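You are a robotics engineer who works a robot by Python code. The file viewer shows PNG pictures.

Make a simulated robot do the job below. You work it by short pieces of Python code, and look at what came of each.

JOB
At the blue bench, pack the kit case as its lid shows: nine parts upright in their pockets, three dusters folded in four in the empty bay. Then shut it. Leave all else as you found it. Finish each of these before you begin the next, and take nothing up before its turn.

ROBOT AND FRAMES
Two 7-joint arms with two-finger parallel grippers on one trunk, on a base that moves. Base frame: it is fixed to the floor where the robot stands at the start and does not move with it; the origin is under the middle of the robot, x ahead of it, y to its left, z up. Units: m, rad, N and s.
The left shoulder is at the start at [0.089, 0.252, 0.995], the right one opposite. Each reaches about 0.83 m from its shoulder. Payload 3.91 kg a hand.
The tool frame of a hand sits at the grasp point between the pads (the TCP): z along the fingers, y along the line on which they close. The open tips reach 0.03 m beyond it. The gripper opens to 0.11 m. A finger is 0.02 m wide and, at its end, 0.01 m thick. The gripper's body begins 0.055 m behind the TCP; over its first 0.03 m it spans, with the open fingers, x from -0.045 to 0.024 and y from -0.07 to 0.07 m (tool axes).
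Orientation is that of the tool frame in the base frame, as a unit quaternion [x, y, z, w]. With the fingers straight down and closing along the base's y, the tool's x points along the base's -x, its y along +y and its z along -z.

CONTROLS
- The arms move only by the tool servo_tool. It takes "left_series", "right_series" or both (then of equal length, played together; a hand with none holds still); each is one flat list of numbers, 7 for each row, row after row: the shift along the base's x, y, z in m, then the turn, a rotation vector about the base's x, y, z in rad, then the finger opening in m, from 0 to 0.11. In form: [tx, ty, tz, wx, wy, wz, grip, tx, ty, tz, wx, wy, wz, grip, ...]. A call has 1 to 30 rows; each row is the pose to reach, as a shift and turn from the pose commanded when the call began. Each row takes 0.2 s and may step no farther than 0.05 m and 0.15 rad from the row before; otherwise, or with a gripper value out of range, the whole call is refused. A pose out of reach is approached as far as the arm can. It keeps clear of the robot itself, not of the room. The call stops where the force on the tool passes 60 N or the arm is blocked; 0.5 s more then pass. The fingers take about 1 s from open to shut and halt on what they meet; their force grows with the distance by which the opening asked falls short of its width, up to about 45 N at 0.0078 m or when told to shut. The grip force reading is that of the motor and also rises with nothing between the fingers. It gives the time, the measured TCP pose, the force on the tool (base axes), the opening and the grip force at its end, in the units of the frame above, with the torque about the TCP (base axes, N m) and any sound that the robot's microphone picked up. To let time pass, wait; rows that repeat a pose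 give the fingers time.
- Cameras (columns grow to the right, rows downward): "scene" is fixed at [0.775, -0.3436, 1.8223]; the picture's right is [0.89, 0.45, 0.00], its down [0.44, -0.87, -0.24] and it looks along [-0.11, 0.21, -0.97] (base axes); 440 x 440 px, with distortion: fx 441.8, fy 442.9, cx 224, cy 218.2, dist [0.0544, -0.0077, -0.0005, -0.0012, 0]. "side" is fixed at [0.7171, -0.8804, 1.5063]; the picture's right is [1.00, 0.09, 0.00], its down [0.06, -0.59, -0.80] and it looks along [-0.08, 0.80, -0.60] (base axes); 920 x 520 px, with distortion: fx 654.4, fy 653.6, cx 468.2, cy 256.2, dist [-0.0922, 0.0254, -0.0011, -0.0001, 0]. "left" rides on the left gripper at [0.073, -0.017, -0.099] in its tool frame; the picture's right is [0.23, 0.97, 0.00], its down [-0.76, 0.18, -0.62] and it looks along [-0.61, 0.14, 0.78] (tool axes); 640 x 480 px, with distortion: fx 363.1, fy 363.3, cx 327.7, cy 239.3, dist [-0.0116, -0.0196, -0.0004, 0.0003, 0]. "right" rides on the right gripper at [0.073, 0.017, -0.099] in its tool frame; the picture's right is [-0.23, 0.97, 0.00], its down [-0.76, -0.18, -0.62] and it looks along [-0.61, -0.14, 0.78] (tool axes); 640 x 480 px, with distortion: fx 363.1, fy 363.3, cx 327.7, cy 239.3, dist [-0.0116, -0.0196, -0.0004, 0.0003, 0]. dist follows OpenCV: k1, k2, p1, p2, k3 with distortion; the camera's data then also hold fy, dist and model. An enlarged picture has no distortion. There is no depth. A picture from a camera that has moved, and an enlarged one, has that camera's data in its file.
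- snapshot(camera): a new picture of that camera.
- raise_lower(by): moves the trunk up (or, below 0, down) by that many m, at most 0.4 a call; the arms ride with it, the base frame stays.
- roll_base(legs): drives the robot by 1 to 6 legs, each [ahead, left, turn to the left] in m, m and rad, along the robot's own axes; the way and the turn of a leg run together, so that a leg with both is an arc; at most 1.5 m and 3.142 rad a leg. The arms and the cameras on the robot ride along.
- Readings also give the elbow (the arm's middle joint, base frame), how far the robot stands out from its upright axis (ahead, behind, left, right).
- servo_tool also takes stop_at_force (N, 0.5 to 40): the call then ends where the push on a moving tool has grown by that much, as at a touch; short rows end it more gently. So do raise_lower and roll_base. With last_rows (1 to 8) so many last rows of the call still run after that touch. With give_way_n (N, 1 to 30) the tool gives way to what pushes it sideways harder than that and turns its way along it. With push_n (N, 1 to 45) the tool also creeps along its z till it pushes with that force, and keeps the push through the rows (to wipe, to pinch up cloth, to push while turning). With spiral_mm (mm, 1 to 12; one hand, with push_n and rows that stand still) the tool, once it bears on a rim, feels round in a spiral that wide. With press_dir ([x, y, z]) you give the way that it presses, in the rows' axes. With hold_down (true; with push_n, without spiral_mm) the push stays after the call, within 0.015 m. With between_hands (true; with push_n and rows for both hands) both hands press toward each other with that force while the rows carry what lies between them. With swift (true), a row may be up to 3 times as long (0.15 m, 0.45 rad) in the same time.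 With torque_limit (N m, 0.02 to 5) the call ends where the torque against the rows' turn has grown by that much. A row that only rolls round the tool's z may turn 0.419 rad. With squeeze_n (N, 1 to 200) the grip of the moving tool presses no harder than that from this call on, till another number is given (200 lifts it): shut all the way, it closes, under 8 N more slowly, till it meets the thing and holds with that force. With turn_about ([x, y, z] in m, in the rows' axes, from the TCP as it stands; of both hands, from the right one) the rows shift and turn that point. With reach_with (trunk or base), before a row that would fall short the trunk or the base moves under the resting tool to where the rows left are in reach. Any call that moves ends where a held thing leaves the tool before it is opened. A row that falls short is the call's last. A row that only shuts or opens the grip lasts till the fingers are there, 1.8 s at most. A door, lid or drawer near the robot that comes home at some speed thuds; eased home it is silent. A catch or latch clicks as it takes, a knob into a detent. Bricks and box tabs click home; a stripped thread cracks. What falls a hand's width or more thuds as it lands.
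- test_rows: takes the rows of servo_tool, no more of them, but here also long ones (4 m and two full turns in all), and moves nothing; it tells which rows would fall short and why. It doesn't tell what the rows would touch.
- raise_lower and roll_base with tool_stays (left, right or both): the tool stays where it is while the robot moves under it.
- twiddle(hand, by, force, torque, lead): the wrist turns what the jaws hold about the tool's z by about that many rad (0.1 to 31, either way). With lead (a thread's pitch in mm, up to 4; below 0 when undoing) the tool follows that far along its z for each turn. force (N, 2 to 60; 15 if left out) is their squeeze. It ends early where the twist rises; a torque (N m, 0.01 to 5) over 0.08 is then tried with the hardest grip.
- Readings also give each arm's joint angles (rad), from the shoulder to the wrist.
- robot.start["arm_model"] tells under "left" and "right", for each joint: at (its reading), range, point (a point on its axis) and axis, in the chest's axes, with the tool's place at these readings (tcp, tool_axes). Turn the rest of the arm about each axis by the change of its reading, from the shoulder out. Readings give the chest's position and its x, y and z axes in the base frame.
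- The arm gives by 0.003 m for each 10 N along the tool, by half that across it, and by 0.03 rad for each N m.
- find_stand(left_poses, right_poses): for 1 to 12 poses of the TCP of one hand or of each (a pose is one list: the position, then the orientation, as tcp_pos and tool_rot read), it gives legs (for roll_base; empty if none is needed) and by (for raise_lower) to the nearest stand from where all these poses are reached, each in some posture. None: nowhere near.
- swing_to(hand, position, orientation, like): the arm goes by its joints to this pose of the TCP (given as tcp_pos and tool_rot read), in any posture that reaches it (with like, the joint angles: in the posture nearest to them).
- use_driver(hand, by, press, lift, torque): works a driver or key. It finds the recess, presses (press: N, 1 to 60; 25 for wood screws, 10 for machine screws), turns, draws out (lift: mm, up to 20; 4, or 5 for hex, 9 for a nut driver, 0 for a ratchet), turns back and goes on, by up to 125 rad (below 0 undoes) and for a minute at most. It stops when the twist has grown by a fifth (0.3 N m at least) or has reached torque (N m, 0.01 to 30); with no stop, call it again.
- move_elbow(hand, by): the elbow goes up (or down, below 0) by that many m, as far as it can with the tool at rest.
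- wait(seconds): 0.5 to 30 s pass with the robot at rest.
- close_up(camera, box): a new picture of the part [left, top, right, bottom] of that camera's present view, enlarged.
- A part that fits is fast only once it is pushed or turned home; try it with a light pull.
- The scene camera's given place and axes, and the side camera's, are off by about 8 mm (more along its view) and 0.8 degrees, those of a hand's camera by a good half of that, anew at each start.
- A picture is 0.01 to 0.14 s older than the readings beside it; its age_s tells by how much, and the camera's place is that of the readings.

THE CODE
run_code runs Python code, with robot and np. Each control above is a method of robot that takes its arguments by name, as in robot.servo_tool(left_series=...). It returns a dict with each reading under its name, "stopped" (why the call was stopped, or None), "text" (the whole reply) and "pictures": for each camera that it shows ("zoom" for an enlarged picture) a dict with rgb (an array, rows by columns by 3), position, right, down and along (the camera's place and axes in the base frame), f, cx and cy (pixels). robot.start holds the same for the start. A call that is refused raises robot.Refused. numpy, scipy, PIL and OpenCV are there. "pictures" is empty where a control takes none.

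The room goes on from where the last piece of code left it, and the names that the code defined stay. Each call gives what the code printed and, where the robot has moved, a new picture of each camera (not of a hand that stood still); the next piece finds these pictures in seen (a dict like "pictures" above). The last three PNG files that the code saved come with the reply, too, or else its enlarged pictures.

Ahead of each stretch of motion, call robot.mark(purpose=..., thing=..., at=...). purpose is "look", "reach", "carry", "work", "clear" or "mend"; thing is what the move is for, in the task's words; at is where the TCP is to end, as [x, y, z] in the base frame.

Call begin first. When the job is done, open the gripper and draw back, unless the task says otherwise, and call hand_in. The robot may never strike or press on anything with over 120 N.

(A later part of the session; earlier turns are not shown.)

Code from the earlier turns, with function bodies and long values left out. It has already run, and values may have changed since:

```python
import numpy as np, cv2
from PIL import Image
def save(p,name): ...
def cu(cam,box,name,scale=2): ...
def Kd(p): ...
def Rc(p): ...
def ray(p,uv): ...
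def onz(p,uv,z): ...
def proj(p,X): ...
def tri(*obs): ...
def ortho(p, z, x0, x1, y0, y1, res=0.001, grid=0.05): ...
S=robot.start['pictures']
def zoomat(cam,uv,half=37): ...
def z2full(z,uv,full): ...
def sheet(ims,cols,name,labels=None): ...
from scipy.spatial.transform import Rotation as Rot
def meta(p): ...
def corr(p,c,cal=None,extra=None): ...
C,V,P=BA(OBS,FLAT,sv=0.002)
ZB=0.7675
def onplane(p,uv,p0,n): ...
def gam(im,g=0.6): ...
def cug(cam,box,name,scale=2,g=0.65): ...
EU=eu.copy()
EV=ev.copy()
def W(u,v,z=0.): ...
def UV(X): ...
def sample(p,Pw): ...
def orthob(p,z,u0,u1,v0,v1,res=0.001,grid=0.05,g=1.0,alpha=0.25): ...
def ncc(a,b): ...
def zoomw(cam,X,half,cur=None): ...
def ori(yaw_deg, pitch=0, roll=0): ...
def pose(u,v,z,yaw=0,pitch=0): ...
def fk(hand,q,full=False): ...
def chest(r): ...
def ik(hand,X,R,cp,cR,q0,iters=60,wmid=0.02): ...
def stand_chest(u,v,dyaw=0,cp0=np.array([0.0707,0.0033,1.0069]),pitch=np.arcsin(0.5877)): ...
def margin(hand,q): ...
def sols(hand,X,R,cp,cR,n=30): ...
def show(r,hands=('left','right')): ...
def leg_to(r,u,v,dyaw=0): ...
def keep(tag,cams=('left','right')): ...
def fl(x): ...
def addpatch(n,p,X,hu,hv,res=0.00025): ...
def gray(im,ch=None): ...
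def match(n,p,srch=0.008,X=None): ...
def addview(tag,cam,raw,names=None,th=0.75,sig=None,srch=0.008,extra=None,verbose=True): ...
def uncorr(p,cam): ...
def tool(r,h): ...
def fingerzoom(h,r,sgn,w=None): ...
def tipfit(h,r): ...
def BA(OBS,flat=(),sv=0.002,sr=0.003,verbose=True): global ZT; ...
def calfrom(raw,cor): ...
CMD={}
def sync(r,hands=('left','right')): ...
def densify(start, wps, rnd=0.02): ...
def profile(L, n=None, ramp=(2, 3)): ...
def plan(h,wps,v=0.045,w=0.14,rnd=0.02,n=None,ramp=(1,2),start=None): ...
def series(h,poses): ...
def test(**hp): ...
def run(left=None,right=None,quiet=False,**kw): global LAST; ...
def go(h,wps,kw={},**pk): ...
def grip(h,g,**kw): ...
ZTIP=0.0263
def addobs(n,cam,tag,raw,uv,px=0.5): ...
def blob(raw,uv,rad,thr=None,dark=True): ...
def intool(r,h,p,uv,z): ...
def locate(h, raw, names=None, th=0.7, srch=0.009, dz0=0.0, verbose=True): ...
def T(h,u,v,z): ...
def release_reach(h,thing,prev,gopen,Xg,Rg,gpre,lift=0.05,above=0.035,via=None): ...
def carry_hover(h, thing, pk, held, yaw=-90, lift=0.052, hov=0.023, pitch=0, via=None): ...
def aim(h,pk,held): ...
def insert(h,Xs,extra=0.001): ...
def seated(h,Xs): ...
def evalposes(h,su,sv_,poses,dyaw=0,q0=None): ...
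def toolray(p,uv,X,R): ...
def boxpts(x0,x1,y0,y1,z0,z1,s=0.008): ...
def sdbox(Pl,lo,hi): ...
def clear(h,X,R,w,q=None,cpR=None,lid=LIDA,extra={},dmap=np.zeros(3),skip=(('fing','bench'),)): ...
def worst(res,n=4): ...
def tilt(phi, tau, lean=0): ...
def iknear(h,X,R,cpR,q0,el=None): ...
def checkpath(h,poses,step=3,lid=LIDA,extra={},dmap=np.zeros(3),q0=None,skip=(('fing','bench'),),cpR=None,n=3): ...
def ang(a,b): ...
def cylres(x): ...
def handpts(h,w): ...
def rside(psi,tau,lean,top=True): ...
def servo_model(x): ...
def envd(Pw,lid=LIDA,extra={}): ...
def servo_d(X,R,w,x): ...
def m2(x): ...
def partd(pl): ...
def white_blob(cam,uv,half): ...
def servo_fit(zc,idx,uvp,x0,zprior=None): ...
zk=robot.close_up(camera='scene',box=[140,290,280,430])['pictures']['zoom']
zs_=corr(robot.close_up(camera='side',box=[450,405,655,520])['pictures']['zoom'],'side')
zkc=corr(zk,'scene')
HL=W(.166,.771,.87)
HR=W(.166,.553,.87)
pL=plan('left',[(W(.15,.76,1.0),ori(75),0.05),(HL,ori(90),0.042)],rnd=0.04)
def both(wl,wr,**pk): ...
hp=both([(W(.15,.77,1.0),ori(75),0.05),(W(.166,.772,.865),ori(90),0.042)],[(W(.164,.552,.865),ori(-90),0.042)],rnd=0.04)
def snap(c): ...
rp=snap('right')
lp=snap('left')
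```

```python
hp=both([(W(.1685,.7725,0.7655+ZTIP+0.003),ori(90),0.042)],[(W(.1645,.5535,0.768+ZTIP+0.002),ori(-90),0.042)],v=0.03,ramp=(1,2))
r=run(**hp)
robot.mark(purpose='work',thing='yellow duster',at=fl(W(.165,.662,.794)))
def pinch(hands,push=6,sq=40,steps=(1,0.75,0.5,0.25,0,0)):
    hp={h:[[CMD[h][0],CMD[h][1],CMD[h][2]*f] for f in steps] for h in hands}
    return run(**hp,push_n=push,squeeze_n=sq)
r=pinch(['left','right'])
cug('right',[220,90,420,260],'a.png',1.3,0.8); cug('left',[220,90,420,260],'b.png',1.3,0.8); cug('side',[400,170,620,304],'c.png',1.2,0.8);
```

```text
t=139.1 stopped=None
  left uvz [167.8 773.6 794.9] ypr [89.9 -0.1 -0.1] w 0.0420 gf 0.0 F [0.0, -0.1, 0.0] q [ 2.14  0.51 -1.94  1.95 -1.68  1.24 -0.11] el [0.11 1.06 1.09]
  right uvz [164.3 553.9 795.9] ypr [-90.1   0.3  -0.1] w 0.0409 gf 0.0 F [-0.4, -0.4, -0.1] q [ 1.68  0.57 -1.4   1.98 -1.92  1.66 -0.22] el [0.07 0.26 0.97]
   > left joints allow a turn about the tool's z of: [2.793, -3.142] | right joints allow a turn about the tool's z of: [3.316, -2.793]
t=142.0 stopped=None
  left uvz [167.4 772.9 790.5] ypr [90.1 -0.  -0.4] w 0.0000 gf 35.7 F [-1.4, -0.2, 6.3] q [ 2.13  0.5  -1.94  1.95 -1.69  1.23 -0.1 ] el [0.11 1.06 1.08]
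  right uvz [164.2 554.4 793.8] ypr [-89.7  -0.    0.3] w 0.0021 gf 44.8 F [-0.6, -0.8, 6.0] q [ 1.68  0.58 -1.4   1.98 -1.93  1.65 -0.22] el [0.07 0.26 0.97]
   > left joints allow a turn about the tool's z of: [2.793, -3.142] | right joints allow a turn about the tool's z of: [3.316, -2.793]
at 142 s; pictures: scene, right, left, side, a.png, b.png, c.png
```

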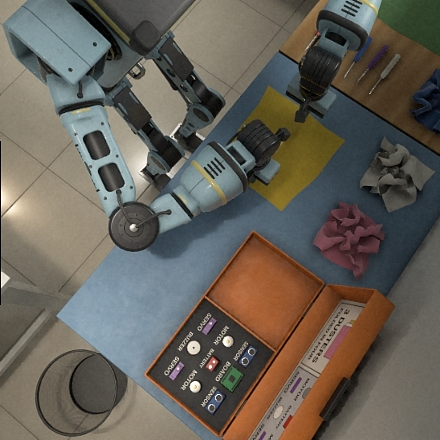

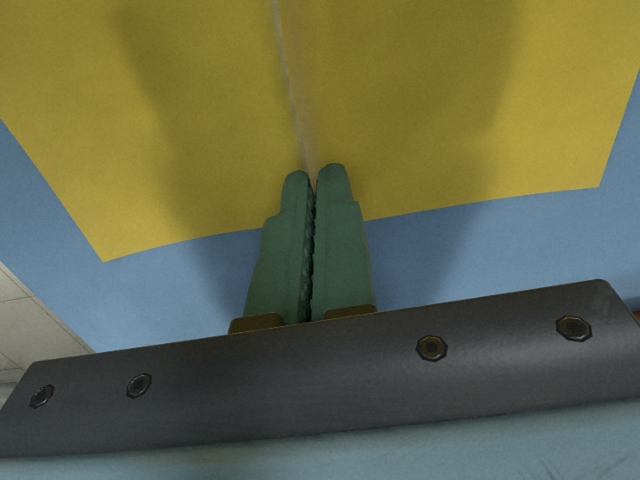

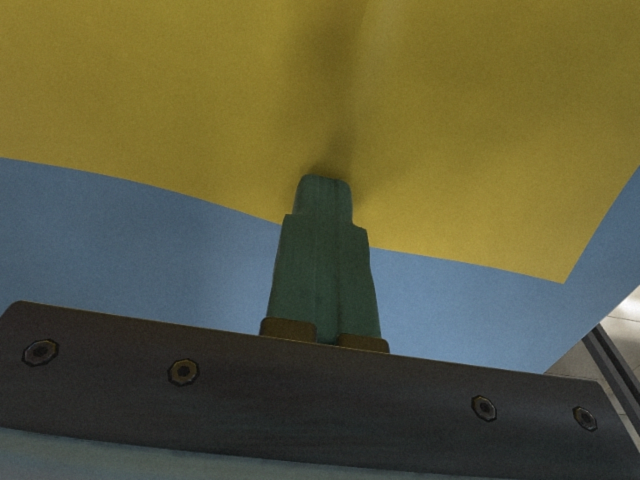

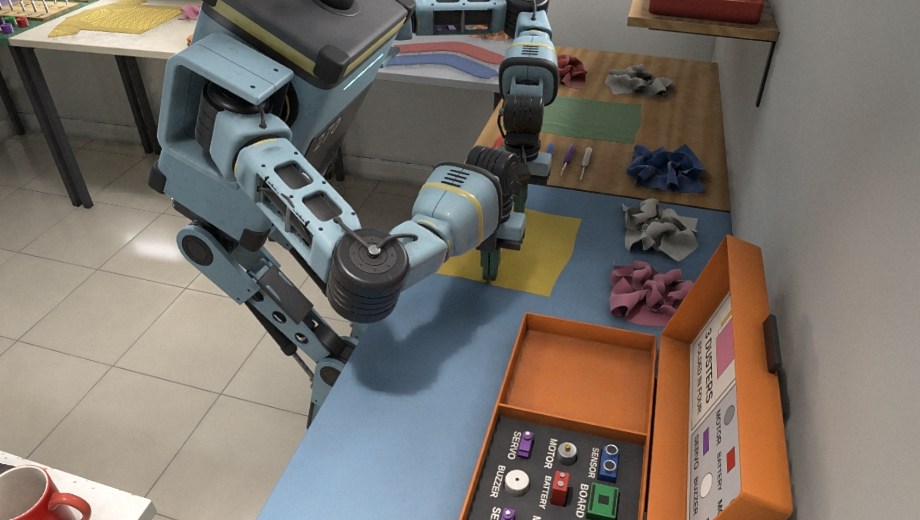

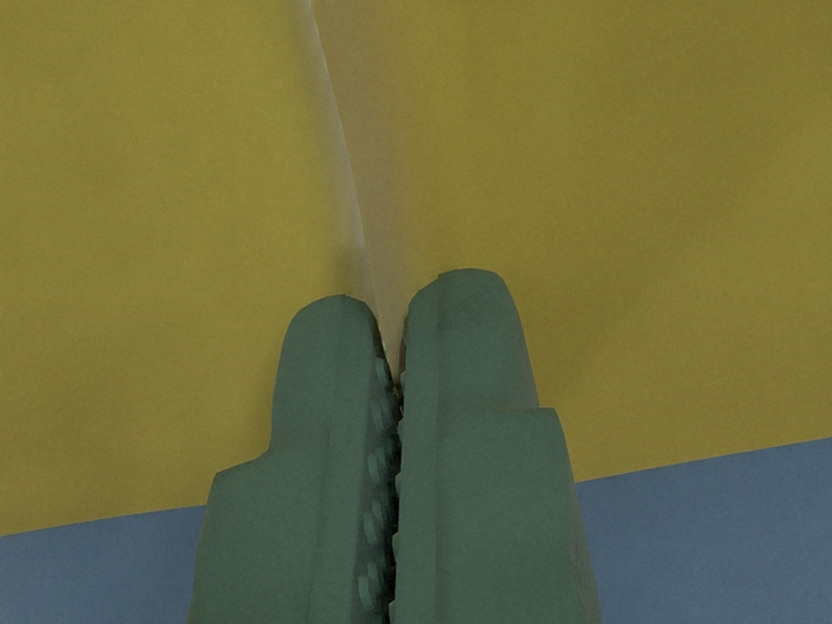

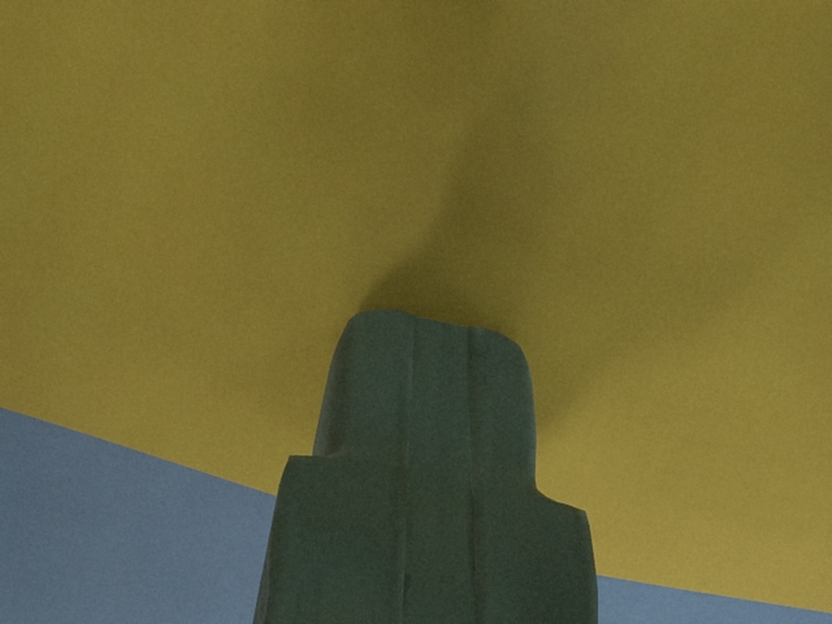

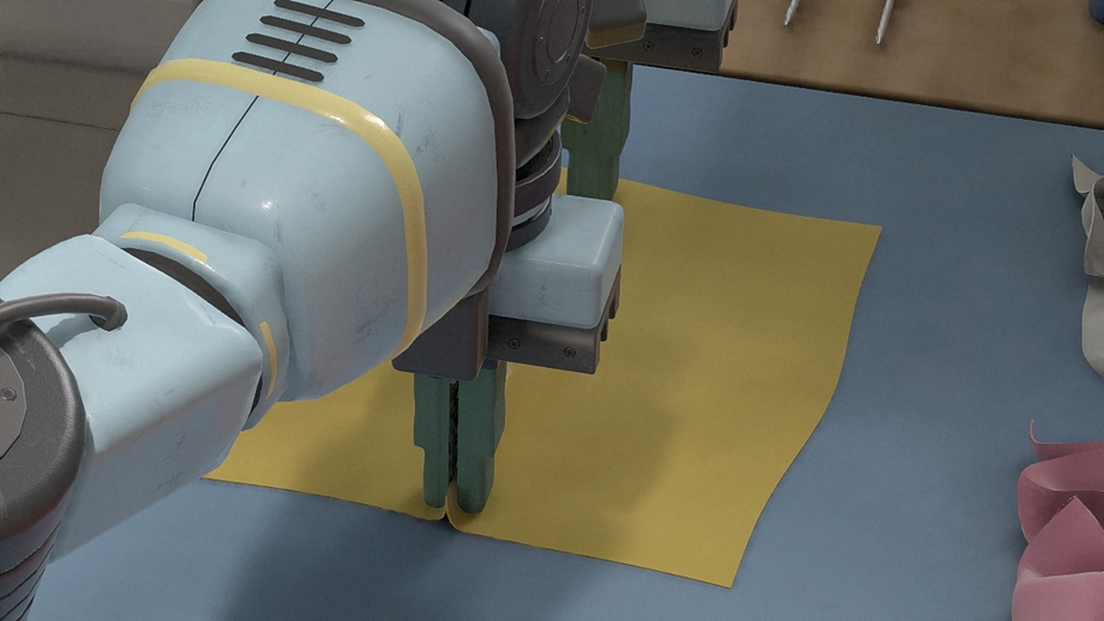

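```python
robot.mark(purpose='mend',thing='yellow duster',at=fl(CMD['left'][0]))
X,R,g=CMD['left']; R=ori(90); X=W(.1685,.7725,X[2])
r=run(left=[[X+[0,0,0.005],R,0.0],[X+[0,0,0.005],R,0.042],[X+[0,0,0.001],R,0.042]])
r=run(left=[CMD['left']]*2,push_n=6)
r=pinch(['left'],steps=(0.75,0.5,0.25,0,0))
cug('left',[220,90,420,260],'b.png',1.3,0.8); cug('side',[400,170,620,304],'c.png',1.2,0.8);
```

```text
t=143.2 stopped=None
  left uvz [168.4 772.8 790.6] ypr [89.9  0.1  0.3] w 0.0420 gf 0.0 F [-0.6, 0.9, 4.1] q [ 2.13  0.5  -1.93  1.94 -1.68  1.24 -0.12] el [0.11 1.06 1.08]
   > left joints allow a turn about the tool's z of: [2.793, -3.142]
t=143.8 stopped=None
  left uvz [168.5 773.  790.6] ypr [89.7 -0.   0.2] w 0.0420 gf 0.1 F [-1.6, 0.6, 7.2] q [ 2.12  0.5  -1.93  1.94 -1.68  1.24 -0.12] el [0.11 1.06 1.08]
   > left joints allow a turn about the tool's z of: [2.793, -3.142]
t=146.4 stopped=None
  left uvz [168.8 772.4 790.5] ypr [90.   0.1  0.1] w 0.0018 gf 44.9 F [1.2, -0.5, 6.3] q [ 2.12  0.5  -1.93  1.94 -1.68  1.24 -0.12] el [0.11 1.06 1.08]
   > left joints allow a turn about the tool's z of: [2.793, -3.142]
at 146 s; pictures: scene, side, b.png, c.png
```

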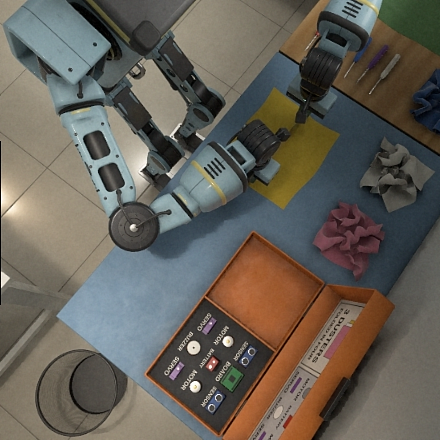

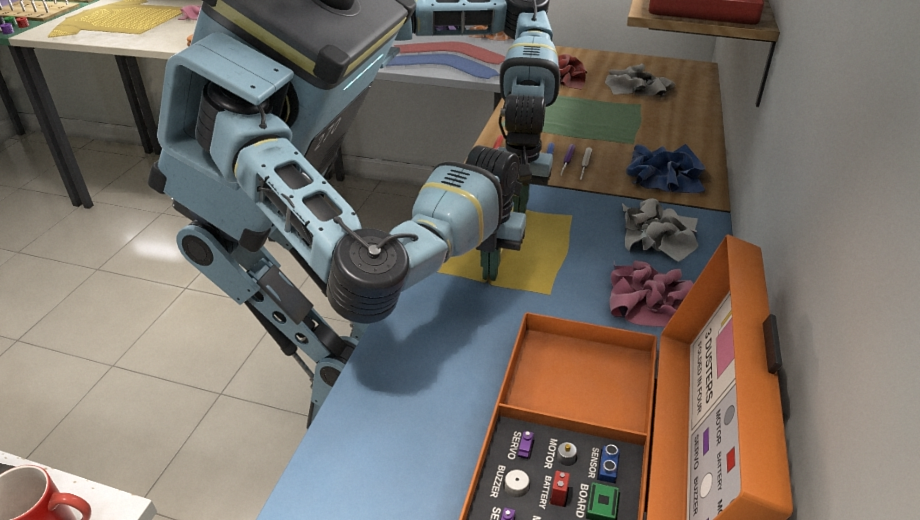

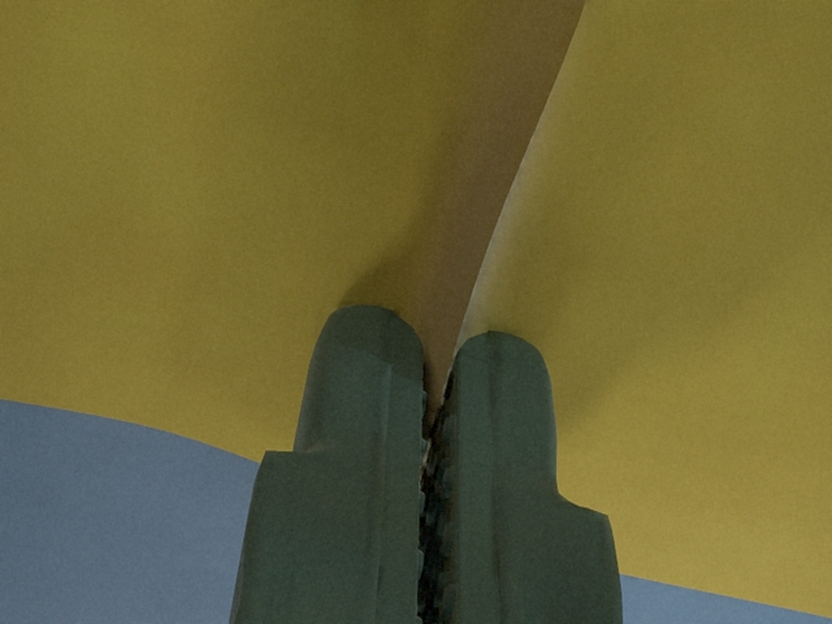

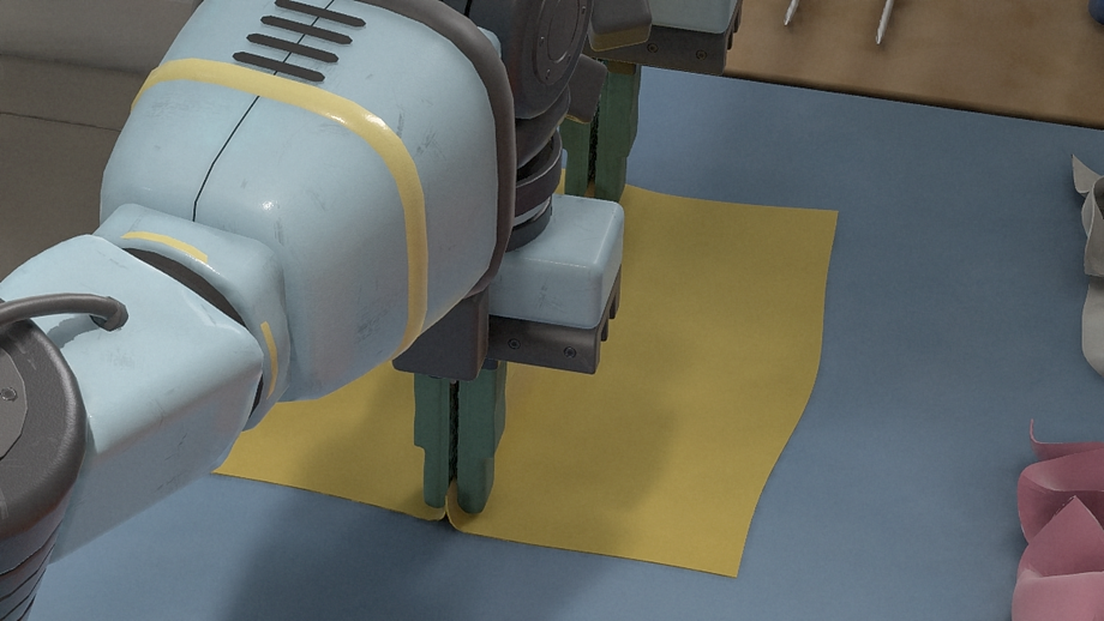

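```python
ZC={'left':0.7905,'right':0.7938}
XL=W(.1688,.7725,ZC['left']); XR=W(.1643,.5543,ZC['right'])
up=np.array([0,0,1.])
robot.mark(purpose='work',thing='yellow duster',at=fl(W(.14,.662,.80)))
hp=both([(XL+0.10*up,ori(90),0),(XL+0.145*up+0.11*EU,ori(90),0)],[(XR+0.10*up,ori(-90),0),(XR+0.145*up+0.11*EU,ori(-90),0)],v=0.028,rnd=0.03,ramp=(3,4))
t=test(**hp); print(t); assert 'every row' in t
r=run(**hp)
cug('side',[440,130,700,304],'c.png',1.2,0.8);
```

```text
every row is in reach
t=149.0 stopped=None
  left uvz [278.6 773.1 932.6] ypr [89.9 -0.   0.2] w 0.0018 gf 45.1 F [-0.2, -0.6, -0.2] q [ 2.3   0.42 -1.75  1.54 -1.39  1.48 -0.48] el [0.11 1.03 1.14]
  right uvz [274.7 554.3 935.8] ypr [-90.1  -0.   -0.4] w 0.0018 gf 45.2 F [-0.3, -0.4, -0.5] q [ 2.    0.44 -1.31  1.57 -1.67  1.79 -0.47] el [0.11 0.3  1.06]
   > left joints allow a turn about the tool's z of: [2.443, -3.84] | right joints allow a turn about the tool's z of: [3.491, -2.443]
at 149 s; pictures: scene, right, left, side, c.png
```

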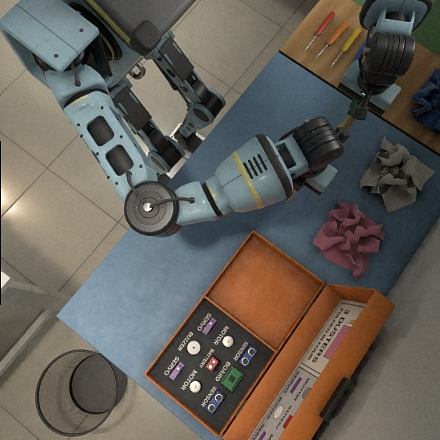

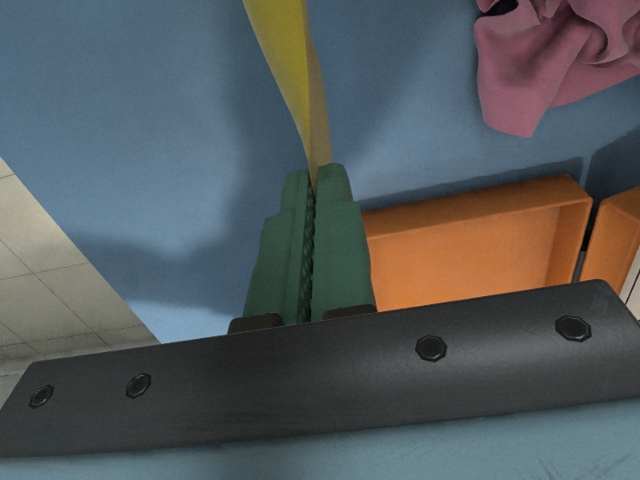

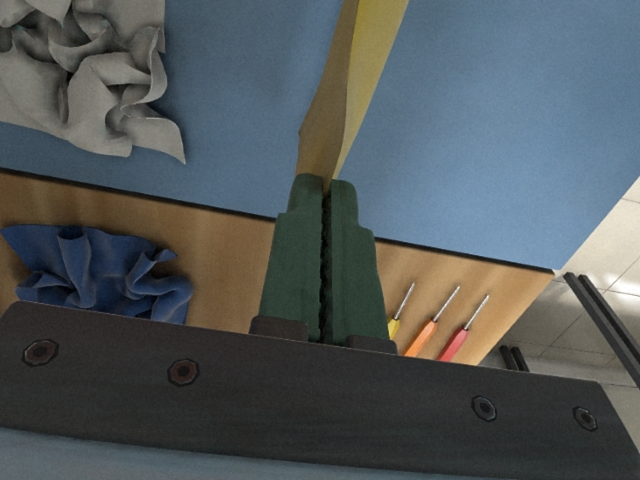

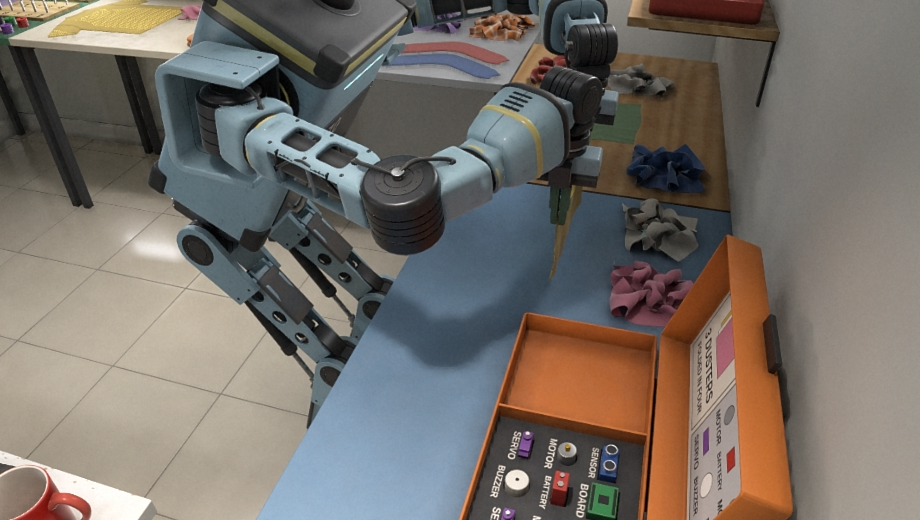

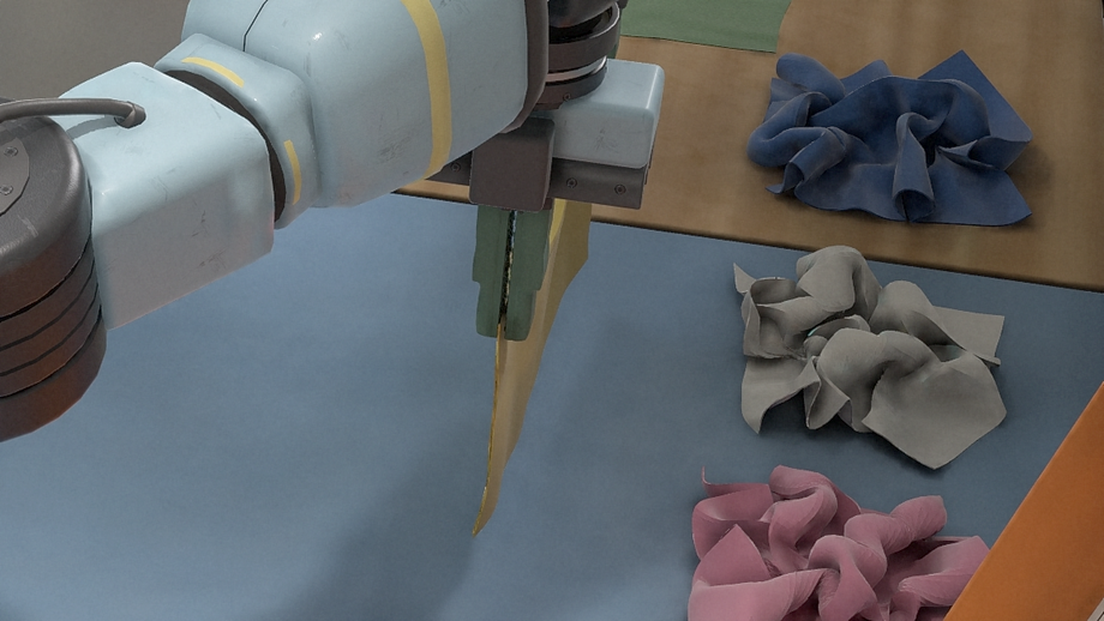

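```python
def lean_u(R,deg): return Rot.from_rotvec(-np.radians(deg)*EV)*R   # tips lean toward +u
def lean_v(R,deg): return Rot.from_rotvec(np.radians(deg)*EU)*R    # tips lean toward +v
def tipwp(h,u,v,ht,R,g=0): return (W(u,v,ZC[h]-ZTIP+ht)-R.apply([0,0,ZTIP]),R,g)
def laywps(h,v,du,R):
    return [tipwp(h,.262+du,v,.112,lean_u(R,5)),tipwp(h,.200+du,v,.055,lean_u(R,22)),tipwp(h,.138+du,v,.010,lean_u(R,40))]
hp=both(laywps('left',.7725,0.0045,ori(90)),laywps('right',.5543,0,ori(-90)),v=0.028,rnd=0.015,ramp=(2,3))
t=test(**hp); print(t); assert 'every row' in t
r=run(**hp)
cug('side',[420,180,640,304],'c.png',1.2,0.8);
```

```text
every row is in reach
t=152.4 stopped=None
  left uvz [125.4 772.8 792. ] ypr [ 90.    0.1 -39.8] w 0.0018 gf 45.5 F [0.8, -0.9, -0.1] q [ 2.06  0.42 -2.14  2.38 -2.65  1.59  0.6 ] el [0.11 1.03 1.06]
  right uvz [121.9 553.3 794.2] ypr [-90.1  -0.1  39.7] w 0.0021 gf 45.0 F [-0.6, -0.2, -0.1] q [ 1.68  0.61 -1.78  2.42 -2.81  1.73  0.24] el [0.06 0.25 0.96]
   > left joints allow a turn about the tool's z of: [4.189, -2.793] | right joints allow a turn about the tool's z of: [2.793, -4.014]
at 152 s; pictures: scene, right, left, side, c.png
```

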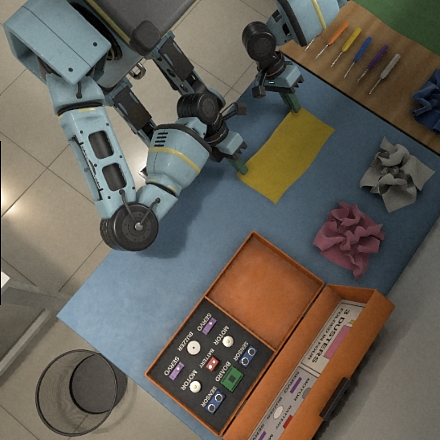

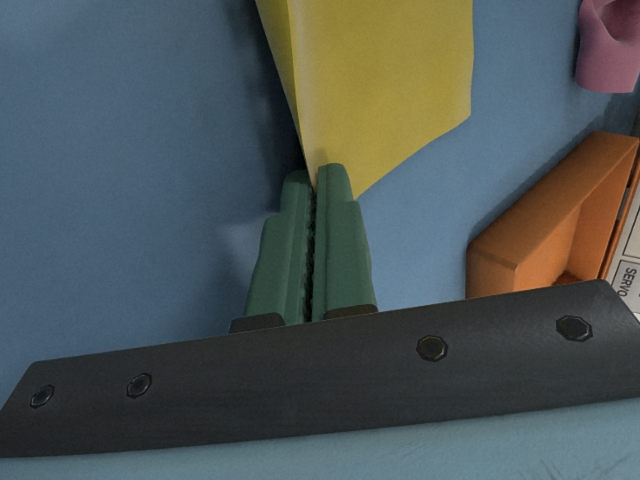

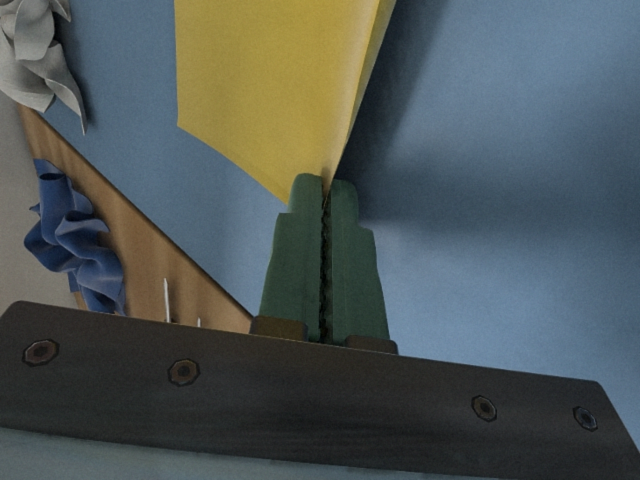

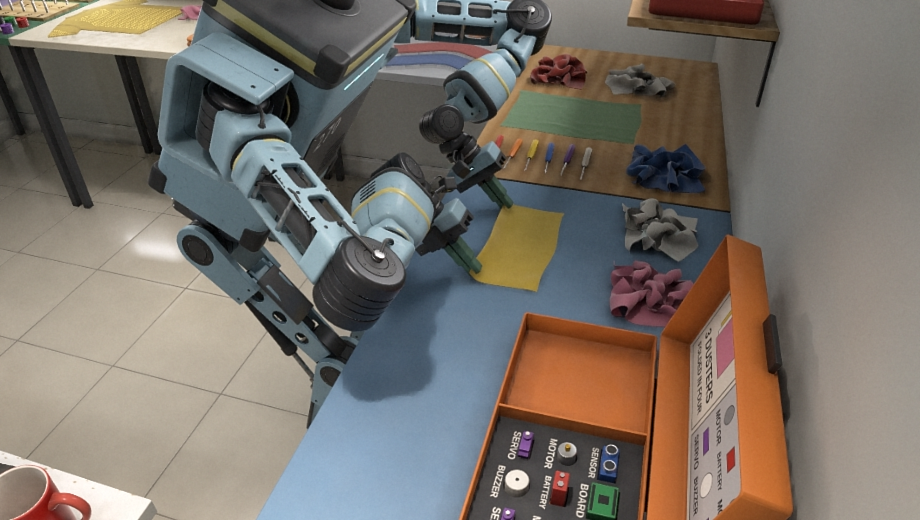

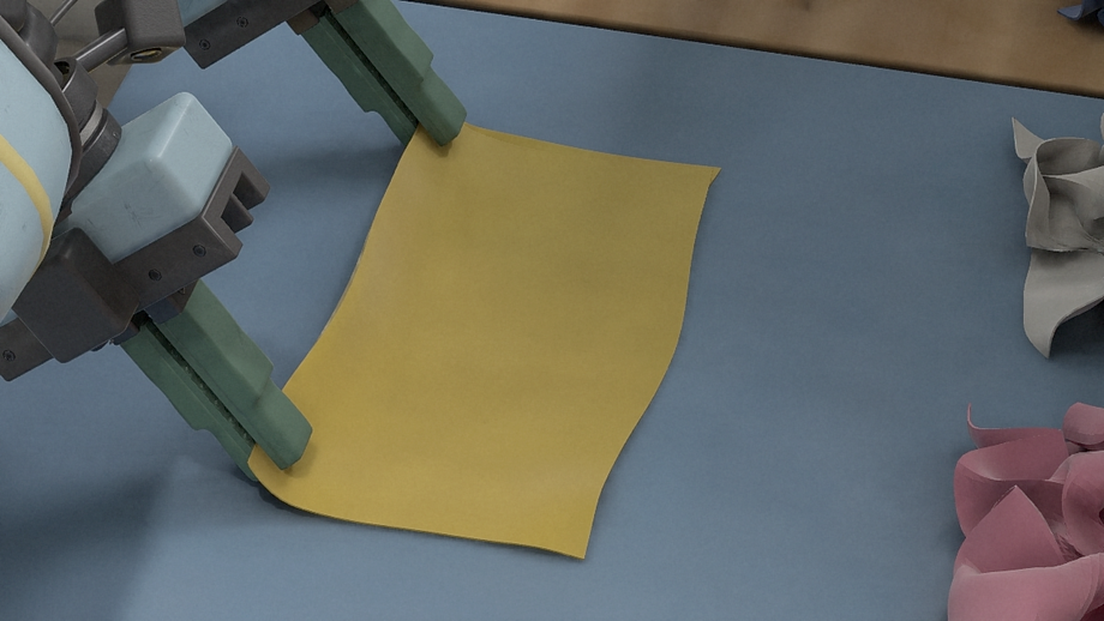

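```python
robot.mark(purpose='clear',thing='yellow duster',at=fl(W(.13,.662,.87)))
def relwps(h,v,du,R,last):
    return [tipwp(h,.120+du,v,.020,lean_u(R,30),0.016),tipwp(h,.120+du,v,.050,lean_u(R,12),0.02),last]
op={'left':[list(tipwp('left',.1425,.7725,.012,lean_u(ori(90),40),g)) for g in(0.014,0.014)],'right':[list(tipwp('right',.138,.5543,.012,lean_u(ori(-90),40),g)) for g in(0.014,0.014)]}
wl=relwps('left',.7725,0.0045,ori(90),tipwp('left',.135,.76,.08,ori(55),0.035)); wr=relwps('right',.5543,0,ori(-90),tipwp('right',.19,.56,.08,ori(-125),0.035))
n=max(len(plan('left',wl,v=0.025,start=op['left'][-1])),len(plan('right',wr,v=0.025,start=op['right'][-1])))
hp=dict(left=op['left']+plan('left',wl,v=0.025,n=n,start=op['left'][-1],rnd=0.01),right=op['right']+plan('right',wr,v=0.025,n=n,start=op['right'][-1],rnd=0.01))
t=test(**hp); print(t); assert 'every row' in t
r=run(**hp)
def topview(name,u0,u1,v0,v1,cam='side',z=ZB+0.002,res=0.0005,g=0.8,grid=0.02):
    p=corr(S[cam],cam); q=proj(p,[W(u,v,z) for u in(u0,u1) for v in(v0,v1)]); H,Wd=p['rgb'].shape[:2]
    box=[max(q[:,0].min(),0),max(q[:,1].min(),0),min(q[:,0].max(),Wd),min(q[:,1].max(),H)]
    zz=corr(robot.close_up(camera=cam,box=fl(box))['pictures']['zoom'],cam)
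    im=orthob(zz,z,u0,u1,v0,v1,res,grid,g)
    if name: Image.fromarray(im).save(name)
    return zz,im
zz,im=topview('a.png',.08,.30,.50,.82)
```

```text
every row is in reach
t=155.3 stopped=None
  left uvz [134.6 760.3 868.2] ypr [54.8 -0.   0. ] w 0.0350 gf 0.1 F [0.1, -0.2, -0.4] q [ 2.28  0.51 -1.86  2.1  -1.54  1.32 -0.62] el [0.1  1.06 1.13]
  right uvz [190.8 559.6 870.8] ypr [-125.4    0.3   -0.2] w 0.0339 gf 0.0 F [-0.2, -0.3, -0.3] q [ 1.82  0.54 -1.32  1.92 -1.76  1.75  0.38] el [0.09 0.27 1.01]
   > left joints allow a turn about the tool's z of: [2.269, -3.665] | right joints allow a turn about the tool's z of: [2.618, -3.316]
at 155 s; pictures: scene, right, left, side, a.png
```

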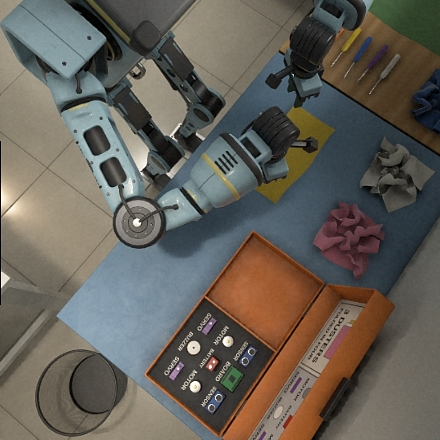

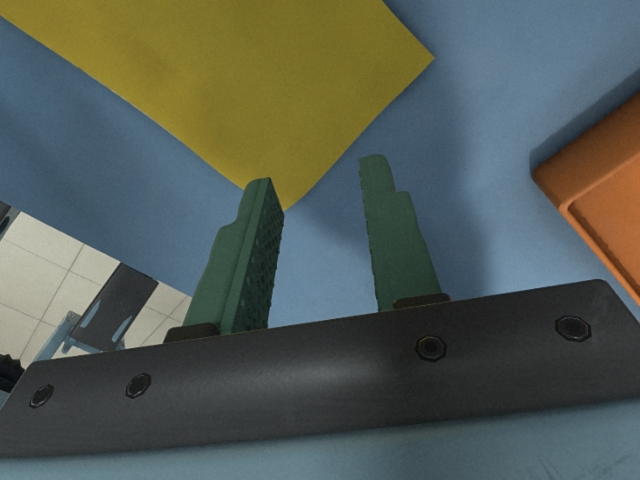

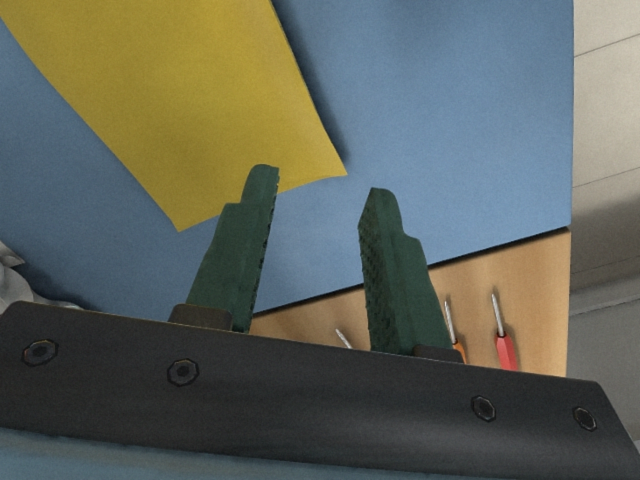

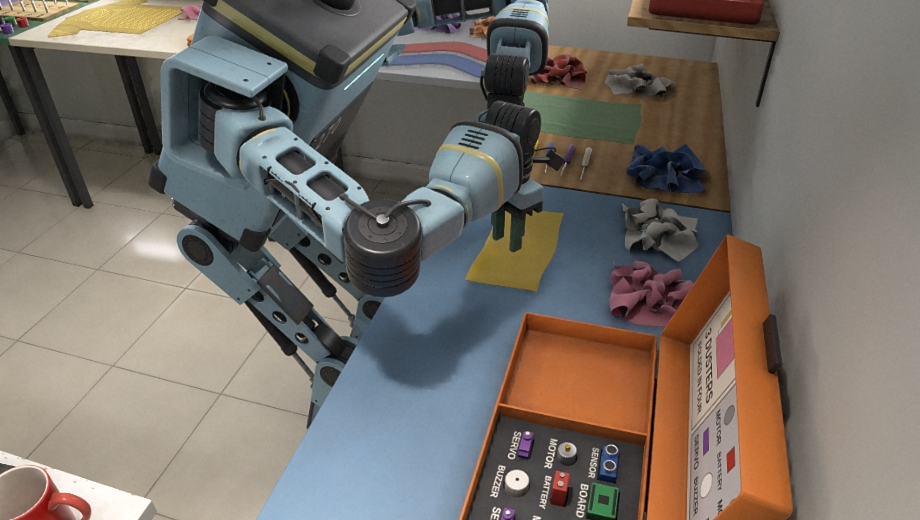

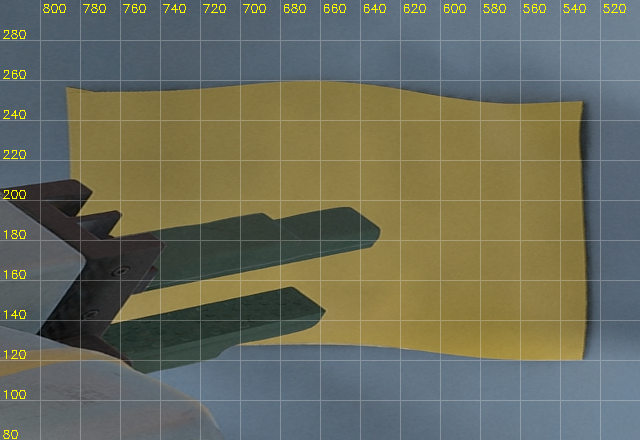

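```python
def hand_gap(Xl,Rl,gl,Xr,Rr,gr):
    from scipy.spatial import cKDTree
    a=np.vstack(list(handpts('left',gl).values())); b=np.vstack(list(handpts('right',gr).values()))
    a=Xl+Rl.apply(a); b=Xr+Rr.apply(b); d=cKDTree(a).query(b)[0].min()
    return d,np.linalg.norm((Xl-0.19*Rl.apply([0,0,1]))-(Xr-0.19*Rr.apply([0,0,1])))
for tl_ in(6,9,12):
    RL=lean_u(ori(0),tl_); RR=lean_u(ori(-180),-tl_)
    wl=[tipwp('left',.146,.662,.045,RL,0.042),tipwp('left',.1495,.660,.004,RL,0.042)]
    wr=[tipwp('right',.237,.662,.045,RR,0.042),tipwp('right',.233,.663,.004,RR,0.042)]
    hp=both(wl,wr,v=0.03,rnd=0.015)
    print(tl_,[round(hand_gap(*a,*b)[0]*1000) for a,b in zip(hp['left'],hp['right'])],hand_gap(*wl[-1],*wr[-1]),test(**hp))
```

```text
6 [64, 41, 30, 10, 6, 11, 8, 14, 11, 9] (np.float64(0.009208586859465757), np.float64(0.12879625134936887)) every row is in reach
9 [64, 42, 31, 12, 13, 18, 16, 24, 20, 18] (np.float64(0.0182123828839814), np.float64(0.15123932058670944)) every row is in reach
12 [64, 44, 33, 13, 19, 25, 24, 33, 30, 28] (np.float64(0.027799752215362156), np.float64(0.17349992682830362)) every row is in reach
at 155 s; pictures: scene, side
```

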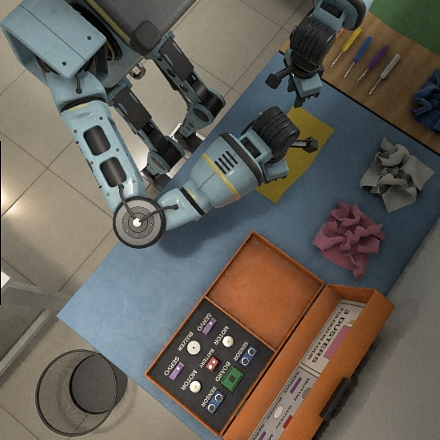

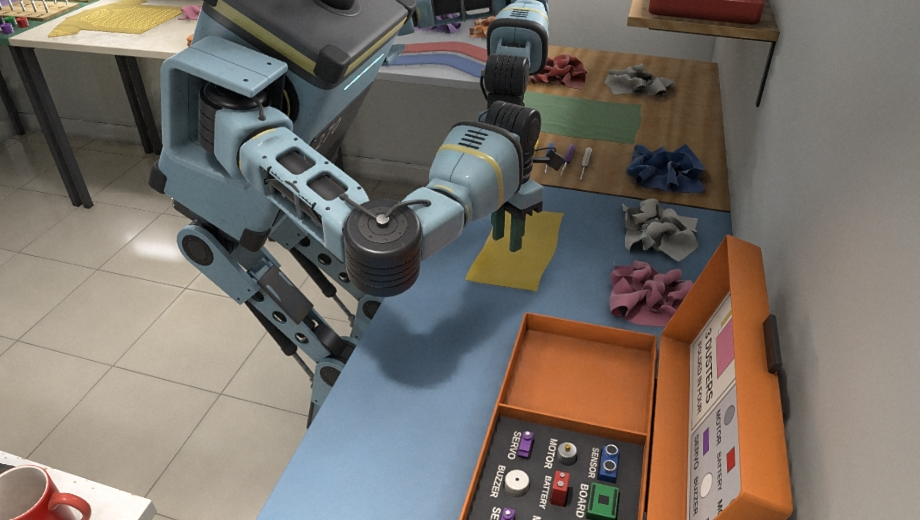

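```python
RL=lean_u(ori(0),9); RR=lean_u(ori(-180),-9)
wl=[tipwp('left',.130,.705,.065,lean_u(ori(12),9),0.042),tipwp('left',.146,.661,.035,RL,0.042),tipwp('left',.1495,.660,.004,RL,0.042)]
wr=[tipwp('right',.245,.618,.065,lean_u(ori(-168),-9),0.042),tipwp('right',.237,.663,.035,RR,0.042),tipwp('right',.233,.663,.004,RR,0.042)]
hp=both(wl,wr,v=0.03,rnd=0.012,ramp=(1,3))
print([round(hand_gap(*a,*b)[0]*1000) for a,b in zip(hp['left'],hp['right'])]); t=test(**hp); print(t); assert 'every row' in t
robot.mark(purpose='reach',thing='yellow duster',at=fl(W(.19,.66,.796)))
r=run(**hp)
robot.mark(purpose='work',thing='yellow duster',at=fl(W(.19,.66,.796)))
r=run(left=[CMD['left']]*2,right=[CMD['right']]*2,push_n=8)
print(r['left_contact_force'],r['right_contact_force'])
assert min(r['left_contact_force'][2],r['right_contact_force'][2])>4.5
r=pinch(['left','right'],push=8,steps=(0.75,0.5,0.25,0,0))
cug('right',[220,90,420,260],'a.png',1.3,0.8); cug('left',[220,90,420,260],'b.png',1.3,0.8); cug('side',[420,180,640,304],'c.png',1.2,0.8);
```

```text
[69, 59, 57, 45, 46, 60, 32, 24, 20, 18]
every row is in reach
t=158.2 stopped=None
  left uvz [145.5 660.  793.2] ypr [-0.1  9.   0. ] w 0.0409 gf 0.3 F [0.6, -0.6, 4.6] q [ 2.15  0.16 -1.96  1.89 -1.81  1.22 -1.35] el [0.13 0.95 1.1 ]
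  right uvz [237.4 662.5 795.9] ypr [179.9   9.   -0.3] w 0.0420 gf 0.0 F [0.1, -0.4, 4.6] q [ 1.75  0.16 -1.38  1.35 -1.79  1.68  1.16] el [0.11 0.39 0.98]
   > left joints allow a turn about the tool's z of: [1.571, -4.712] | right joints allow a turn about the tool's z of: [1.92, -4.189]
t=159.0 stopped=None
  left uvz [145.5 659.7 792.1] ypr [-0.2  8.9  0. ] w 0.0409 gf 0.0 F [0.5, -0.2, 5.9] q [ 2.15  0.16 -1.96  1.89 -1.81  1.22 -1.35] el [0.13 0.95 1.1 ]
  right uvz [237.3 662.7 795.8] ypr [179.9   8.9  -0.2] w 0.0420 gf 0.1 F [-0.2, -0.8, 6.7] q [ 1.75  0.16 -1.38  1.35 -1.79  1.68  1.16] el [0.11 0.39 0.98]
   > left joints allow a turn about the tool's z of: [1.571, -4.712] | right joints allow a turn about the tool's z of: [1.92, -4.189]
[0.5, -0.2, 5.9] [-0.2, -0.8, 6.7]
t=161.7 stopped=None
  left uvz [146.8 660.  792.1] ypr [-0.2  9.2  0.2] w 0.0028 gf 44.8 F [1.7, -0.9, 9.3] q [ 2.15  0.16 -1.96  1.88 -1.81  1.23 -1.35] el [0.13 0.95 1.1 ]
  right uvz [236.9 663.3 795.9] ypr [179.7   9.   -0.4] w 0.0021 gf 44.7 F [-2.0, 0.5, 8.5] q [ 1.75  0.16 -1.38  1.34 -1.79  1.67  1.16] el [0.11 0.39 0.98]
   > left joints allow a turn about the tool's z of: [1.571, -4.712] | right joints allow a turn about the tool's z of: [1.92, -4.189]
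at 162 s; pictures: scene, right, left, side, a.png, b.png, c.png
```

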